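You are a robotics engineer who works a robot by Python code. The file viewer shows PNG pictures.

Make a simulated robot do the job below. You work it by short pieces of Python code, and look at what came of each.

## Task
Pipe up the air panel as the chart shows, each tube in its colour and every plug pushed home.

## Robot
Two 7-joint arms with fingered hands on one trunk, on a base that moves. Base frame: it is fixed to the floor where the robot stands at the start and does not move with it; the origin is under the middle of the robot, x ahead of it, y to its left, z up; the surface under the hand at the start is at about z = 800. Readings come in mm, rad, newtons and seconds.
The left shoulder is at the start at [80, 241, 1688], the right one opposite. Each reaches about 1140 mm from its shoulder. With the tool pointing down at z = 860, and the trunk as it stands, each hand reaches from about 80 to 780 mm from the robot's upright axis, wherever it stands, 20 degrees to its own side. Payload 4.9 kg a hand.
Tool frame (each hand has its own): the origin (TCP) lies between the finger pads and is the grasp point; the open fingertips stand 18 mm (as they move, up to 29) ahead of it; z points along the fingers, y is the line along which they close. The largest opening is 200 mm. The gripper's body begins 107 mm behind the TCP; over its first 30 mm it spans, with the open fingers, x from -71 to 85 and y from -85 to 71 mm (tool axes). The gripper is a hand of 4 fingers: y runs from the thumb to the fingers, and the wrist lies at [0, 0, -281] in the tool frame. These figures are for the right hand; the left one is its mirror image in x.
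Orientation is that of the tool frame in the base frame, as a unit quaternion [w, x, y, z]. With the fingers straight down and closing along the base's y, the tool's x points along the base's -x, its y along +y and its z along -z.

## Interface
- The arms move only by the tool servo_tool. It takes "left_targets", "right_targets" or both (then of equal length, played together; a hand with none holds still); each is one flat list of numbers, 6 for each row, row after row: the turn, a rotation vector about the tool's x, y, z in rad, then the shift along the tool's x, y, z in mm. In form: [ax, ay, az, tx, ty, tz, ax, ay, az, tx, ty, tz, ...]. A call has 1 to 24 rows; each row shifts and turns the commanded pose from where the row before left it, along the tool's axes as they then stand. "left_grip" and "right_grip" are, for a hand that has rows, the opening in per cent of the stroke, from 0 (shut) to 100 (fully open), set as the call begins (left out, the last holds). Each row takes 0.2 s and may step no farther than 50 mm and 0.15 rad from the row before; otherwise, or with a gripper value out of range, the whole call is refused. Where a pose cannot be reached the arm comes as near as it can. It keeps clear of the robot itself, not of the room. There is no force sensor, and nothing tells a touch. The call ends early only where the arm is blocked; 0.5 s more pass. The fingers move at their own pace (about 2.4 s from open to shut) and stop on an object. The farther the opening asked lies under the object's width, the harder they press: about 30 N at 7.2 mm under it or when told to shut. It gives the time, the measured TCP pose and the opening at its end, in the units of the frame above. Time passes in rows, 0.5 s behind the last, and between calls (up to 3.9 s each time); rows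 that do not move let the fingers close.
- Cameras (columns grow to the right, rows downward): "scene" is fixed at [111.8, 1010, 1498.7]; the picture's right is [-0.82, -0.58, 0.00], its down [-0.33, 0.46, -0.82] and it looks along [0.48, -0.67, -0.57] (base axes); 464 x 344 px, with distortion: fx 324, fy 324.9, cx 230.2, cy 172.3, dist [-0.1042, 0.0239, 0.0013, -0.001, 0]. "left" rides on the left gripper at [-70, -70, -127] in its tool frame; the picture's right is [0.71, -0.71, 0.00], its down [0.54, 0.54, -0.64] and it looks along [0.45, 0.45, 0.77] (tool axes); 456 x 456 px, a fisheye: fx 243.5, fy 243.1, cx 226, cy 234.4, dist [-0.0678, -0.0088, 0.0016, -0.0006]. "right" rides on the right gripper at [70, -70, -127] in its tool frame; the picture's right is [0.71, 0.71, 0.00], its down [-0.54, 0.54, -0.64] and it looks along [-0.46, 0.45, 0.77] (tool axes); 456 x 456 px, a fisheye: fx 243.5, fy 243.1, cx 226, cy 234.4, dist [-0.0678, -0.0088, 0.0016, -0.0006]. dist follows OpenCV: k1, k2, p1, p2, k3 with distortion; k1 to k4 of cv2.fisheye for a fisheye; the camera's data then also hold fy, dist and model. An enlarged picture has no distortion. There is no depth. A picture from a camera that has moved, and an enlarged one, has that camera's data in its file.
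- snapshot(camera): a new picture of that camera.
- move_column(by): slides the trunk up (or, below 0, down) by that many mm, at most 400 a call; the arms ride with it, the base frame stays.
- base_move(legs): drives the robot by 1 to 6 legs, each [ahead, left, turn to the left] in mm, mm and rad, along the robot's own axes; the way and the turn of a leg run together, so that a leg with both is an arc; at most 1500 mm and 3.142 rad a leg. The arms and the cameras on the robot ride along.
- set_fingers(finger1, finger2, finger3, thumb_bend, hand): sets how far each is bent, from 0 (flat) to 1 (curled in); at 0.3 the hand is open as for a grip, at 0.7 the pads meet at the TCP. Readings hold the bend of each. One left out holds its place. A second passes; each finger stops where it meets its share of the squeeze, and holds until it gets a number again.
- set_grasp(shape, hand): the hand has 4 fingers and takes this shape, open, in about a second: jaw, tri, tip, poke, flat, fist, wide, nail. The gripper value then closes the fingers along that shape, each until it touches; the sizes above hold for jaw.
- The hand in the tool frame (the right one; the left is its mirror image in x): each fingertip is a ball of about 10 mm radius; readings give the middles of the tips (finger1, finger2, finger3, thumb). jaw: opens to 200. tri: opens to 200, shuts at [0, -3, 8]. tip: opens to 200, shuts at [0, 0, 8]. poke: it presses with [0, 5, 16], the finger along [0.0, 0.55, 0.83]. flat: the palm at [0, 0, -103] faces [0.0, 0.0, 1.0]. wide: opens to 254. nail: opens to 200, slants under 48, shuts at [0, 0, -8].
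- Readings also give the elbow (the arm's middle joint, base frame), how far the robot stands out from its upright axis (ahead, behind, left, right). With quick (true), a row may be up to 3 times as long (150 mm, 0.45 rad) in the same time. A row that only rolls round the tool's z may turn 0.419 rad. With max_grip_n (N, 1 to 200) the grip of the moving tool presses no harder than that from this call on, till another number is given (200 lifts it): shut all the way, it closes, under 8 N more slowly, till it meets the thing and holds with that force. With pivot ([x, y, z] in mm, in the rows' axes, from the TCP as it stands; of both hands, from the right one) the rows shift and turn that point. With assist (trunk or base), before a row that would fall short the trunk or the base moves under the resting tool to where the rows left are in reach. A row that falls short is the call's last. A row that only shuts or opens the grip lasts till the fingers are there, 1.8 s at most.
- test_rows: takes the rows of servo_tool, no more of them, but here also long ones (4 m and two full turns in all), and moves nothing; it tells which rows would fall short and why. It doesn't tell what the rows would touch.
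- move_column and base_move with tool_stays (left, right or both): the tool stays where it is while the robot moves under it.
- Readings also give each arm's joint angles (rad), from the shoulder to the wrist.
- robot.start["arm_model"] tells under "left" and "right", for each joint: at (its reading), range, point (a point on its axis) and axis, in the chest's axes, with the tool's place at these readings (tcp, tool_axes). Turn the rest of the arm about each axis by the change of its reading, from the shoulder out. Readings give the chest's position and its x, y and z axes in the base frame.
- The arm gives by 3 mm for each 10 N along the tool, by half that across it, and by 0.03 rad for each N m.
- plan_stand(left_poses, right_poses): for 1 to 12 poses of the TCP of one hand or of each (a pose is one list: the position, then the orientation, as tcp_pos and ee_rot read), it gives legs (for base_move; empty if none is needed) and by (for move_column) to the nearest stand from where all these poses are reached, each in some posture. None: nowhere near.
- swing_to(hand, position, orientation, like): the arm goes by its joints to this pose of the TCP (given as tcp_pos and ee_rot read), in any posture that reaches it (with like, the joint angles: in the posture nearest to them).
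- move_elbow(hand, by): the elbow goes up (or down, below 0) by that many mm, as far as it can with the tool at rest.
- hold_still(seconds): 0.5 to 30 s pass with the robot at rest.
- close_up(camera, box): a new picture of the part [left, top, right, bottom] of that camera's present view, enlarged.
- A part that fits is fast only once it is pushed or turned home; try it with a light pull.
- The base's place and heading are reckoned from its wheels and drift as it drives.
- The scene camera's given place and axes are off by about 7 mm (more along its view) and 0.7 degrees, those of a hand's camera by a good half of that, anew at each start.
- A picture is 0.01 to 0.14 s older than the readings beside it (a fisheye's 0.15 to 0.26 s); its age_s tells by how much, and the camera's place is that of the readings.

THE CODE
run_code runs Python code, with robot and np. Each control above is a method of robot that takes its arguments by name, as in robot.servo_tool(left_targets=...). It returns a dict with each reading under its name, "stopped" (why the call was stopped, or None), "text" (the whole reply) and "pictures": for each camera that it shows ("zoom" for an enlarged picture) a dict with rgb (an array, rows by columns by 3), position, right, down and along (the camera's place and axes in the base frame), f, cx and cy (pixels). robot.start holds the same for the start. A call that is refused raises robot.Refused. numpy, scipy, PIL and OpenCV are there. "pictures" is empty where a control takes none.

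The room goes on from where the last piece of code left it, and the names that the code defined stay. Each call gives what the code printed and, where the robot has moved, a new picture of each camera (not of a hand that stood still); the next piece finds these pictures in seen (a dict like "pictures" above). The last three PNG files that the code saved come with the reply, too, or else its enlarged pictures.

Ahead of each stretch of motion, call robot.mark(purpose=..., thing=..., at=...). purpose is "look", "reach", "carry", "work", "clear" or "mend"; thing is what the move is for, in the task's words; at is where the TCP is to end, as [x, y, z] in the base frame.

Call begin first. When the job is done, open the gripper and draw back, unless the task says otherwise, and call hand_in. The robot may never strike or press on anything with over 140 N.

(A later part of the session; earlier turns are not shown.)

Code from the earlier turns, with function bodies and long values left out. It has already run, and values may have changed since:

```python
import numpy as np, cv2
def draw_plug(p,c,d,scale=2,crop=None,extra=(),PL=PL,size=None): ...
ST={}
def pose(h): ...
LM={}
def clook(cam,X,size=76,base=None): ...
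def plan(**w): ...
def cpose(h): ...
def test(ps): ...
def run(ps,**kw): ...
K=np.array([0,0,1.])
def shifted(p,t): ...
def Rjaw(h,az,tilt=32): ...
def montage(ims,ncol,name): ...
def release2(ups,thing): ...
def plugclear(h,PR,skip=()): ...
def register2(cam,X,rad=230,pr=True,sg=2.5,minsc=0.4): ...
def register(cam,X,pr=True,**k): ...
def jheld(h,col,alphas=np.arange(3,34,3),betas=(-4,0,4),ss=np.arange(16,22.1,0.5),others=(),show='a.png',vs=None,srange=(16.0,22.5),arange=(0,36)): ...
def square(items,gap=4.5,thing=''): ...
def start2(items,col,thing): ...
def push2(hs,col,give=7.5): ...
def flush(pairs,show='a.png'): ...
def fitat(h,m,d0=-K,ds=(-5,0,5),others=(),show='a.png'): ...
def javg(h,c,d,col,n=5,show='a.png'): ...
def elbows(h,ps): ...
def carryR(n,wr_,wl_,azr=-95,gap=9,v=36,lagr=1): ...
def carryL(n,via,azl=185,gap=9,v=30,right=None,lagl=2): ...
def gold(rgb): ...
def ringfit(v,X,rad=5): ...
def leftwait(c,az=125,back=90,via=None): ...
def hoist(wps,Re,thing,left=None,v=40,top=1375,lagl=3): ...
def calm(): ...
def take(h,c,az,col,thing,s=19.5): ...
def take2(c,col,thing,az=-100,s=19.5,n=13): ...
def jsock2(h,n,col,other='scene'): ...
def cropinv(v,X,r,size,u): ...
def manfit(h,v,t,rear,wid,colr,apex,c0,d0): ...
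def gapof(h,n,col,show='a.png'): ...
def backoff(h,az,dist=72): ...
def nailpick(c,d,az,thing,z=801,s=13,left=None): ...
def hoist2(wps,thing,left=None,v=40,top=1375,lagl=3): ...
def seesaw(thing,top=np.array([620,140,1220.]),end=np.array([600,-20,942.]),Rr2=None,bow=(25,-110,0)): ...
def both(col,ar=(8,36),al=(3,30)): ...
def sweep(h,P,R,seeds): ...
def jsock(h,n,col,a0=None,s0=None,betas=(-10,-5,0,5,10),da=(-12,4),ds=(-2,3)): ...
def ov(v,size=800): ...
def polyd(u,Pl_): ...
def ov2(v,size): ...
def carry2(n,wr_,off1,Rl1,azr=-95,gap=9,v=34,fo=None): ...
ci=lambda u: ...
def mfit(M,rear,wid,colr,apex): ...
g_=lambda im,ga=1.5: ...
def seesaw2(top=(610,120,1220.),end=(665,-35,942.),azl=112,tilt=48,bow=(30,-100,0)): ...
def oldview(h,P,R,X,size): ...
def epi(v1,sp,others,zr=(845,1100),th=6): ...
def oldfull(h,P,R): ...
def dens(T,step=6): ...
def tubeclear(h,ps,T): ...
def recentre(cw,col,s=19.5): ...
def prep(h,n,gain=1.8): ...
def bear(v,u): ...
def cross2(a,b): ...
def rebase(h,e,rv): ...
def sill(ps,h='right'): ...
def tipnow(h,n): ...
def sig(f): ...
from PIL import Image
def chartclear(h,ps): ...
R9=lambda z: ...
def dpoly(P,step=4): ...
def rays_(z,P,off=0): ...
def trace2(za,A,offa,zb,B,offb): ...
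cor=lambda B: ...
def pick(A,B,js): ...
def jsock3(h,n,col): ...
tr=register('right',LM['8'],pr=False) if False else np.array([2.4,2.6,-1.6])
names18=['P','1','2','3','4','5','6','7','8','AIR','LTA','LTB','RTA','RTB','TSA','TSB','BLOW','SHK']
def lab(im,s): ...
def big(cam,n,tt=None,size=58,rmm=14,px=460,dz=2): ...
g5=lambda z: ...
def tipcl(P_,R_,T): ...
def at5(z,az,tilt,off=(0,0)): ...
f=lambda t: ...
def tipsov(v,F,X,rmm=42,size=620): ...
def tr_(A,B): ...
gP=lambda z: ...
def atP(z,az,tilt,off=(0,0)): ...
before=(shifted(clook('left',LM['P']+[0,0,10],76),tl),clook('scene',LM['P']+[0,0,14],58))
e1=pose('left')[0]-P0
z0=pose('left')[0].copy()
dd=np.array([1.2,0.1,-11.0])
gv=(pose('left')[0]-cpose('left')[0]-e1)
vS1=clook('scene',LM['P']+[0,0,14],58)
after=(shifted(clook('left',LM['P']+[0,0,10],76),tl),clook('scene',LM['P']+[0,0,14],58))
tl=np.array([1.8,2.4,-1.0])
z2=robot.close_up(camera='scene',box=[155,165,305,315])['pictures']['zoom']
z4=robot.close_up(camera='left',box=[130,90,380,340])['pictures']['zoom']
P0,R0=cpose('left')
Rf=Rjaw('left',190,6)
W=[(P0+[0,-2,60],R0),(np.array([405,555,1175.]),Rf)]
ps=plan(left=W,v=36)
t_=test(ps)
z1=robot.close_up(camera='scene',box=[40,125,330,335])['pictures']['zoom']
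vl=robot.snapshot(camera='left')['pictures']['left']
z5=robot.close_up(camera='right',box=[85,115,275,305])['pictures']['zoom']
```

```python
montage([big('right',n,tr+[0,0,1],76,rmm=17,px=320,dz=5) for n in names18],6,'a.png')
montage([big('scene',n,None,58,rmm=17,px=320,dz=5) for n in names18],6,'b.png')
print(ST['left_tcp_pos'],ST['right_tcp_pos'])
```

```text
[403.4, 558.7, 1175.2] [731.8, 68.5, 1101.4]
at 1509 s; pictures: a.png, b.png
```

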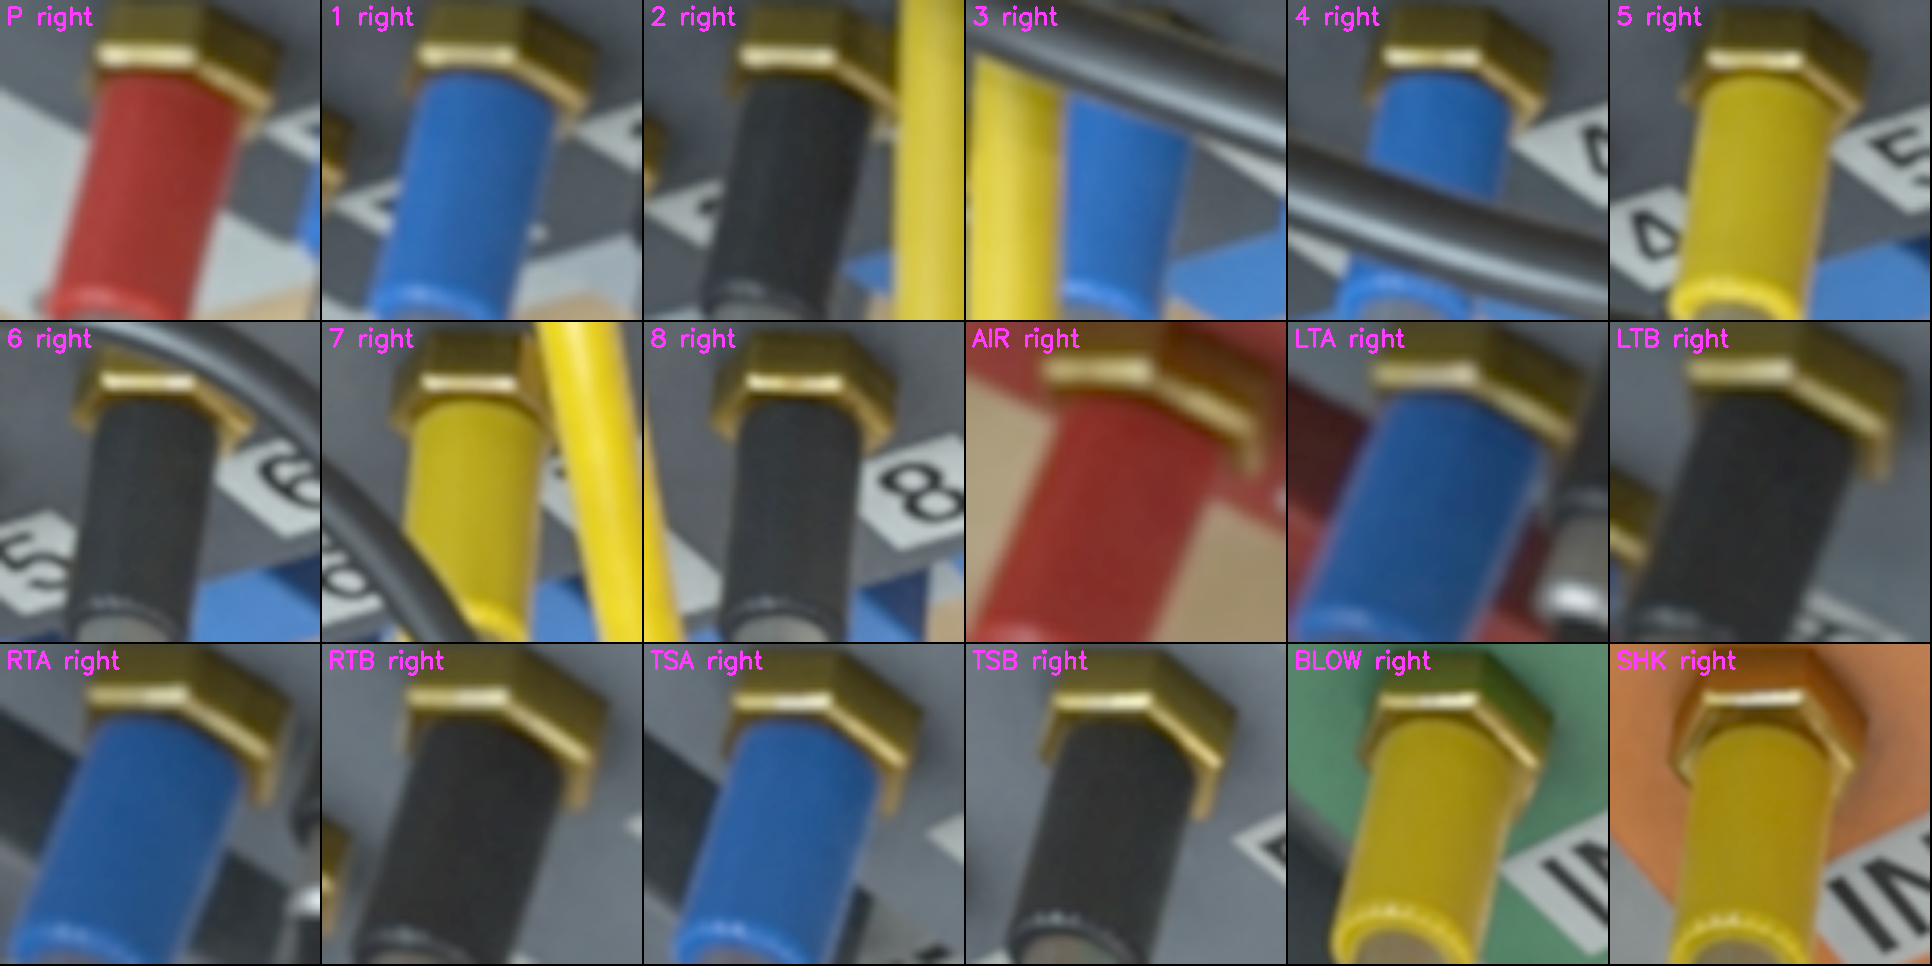

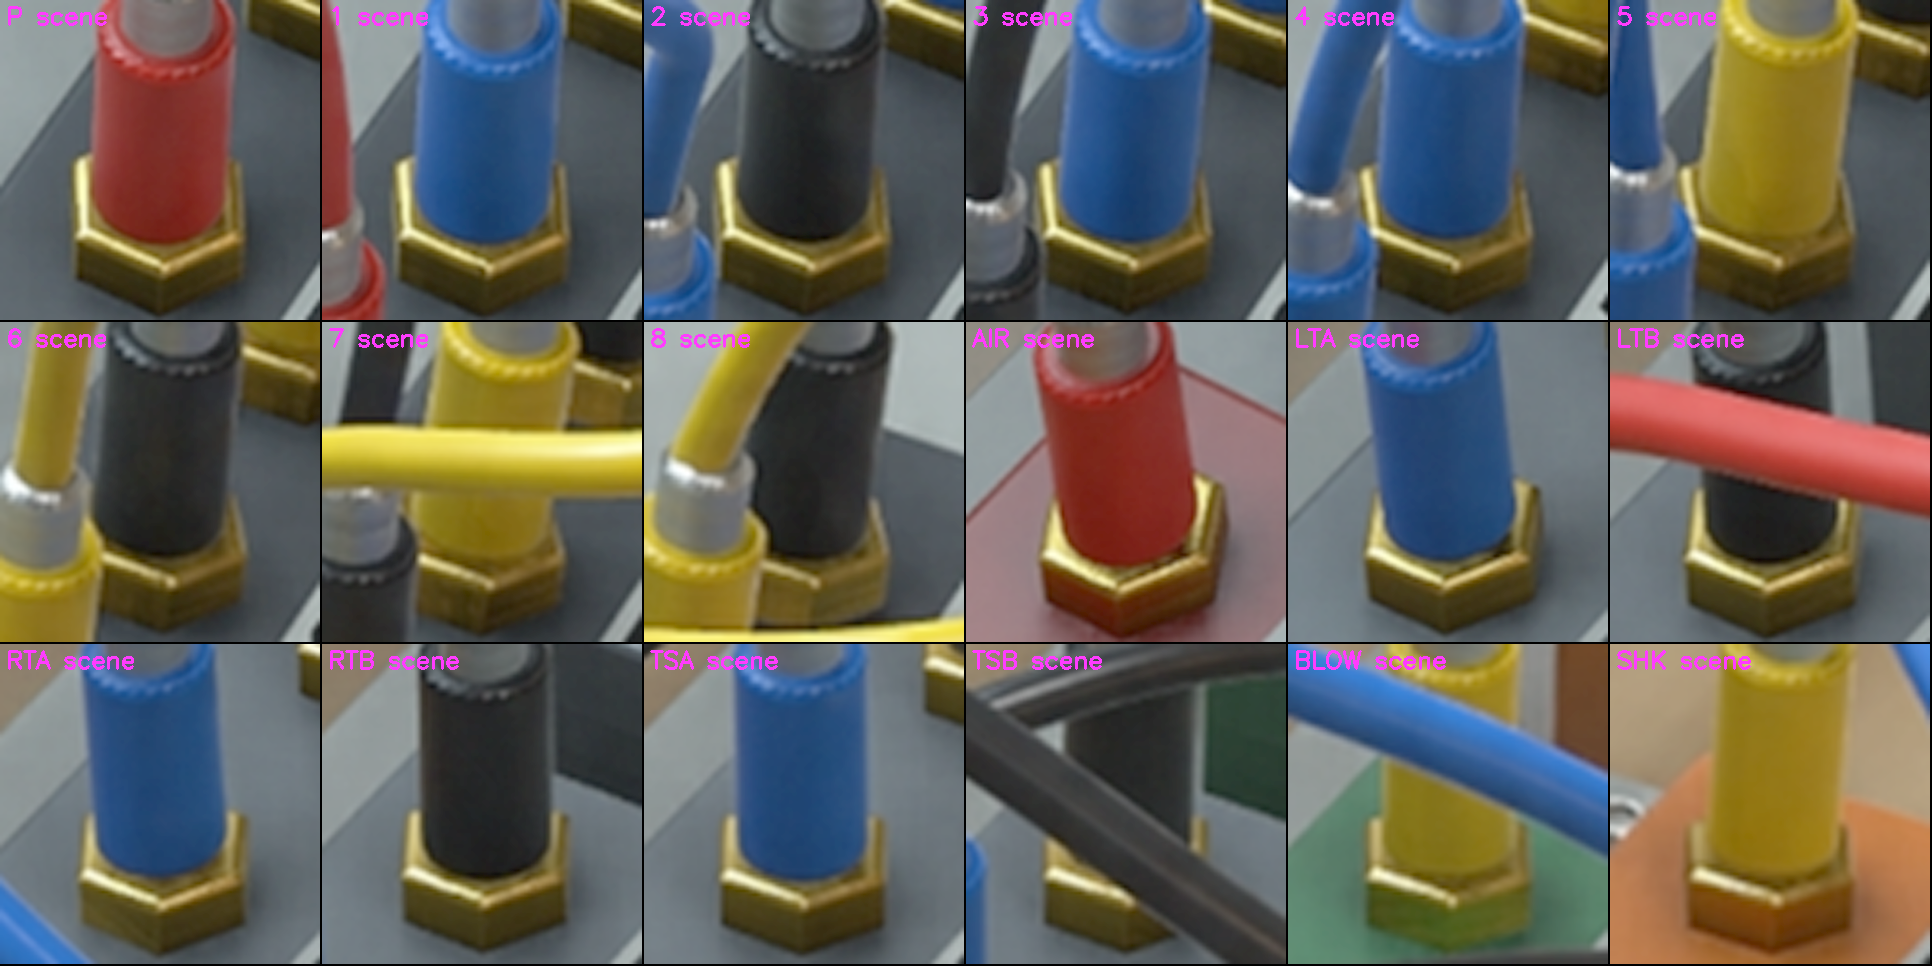

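Request:
hand_in()

```text
Handed in.
```

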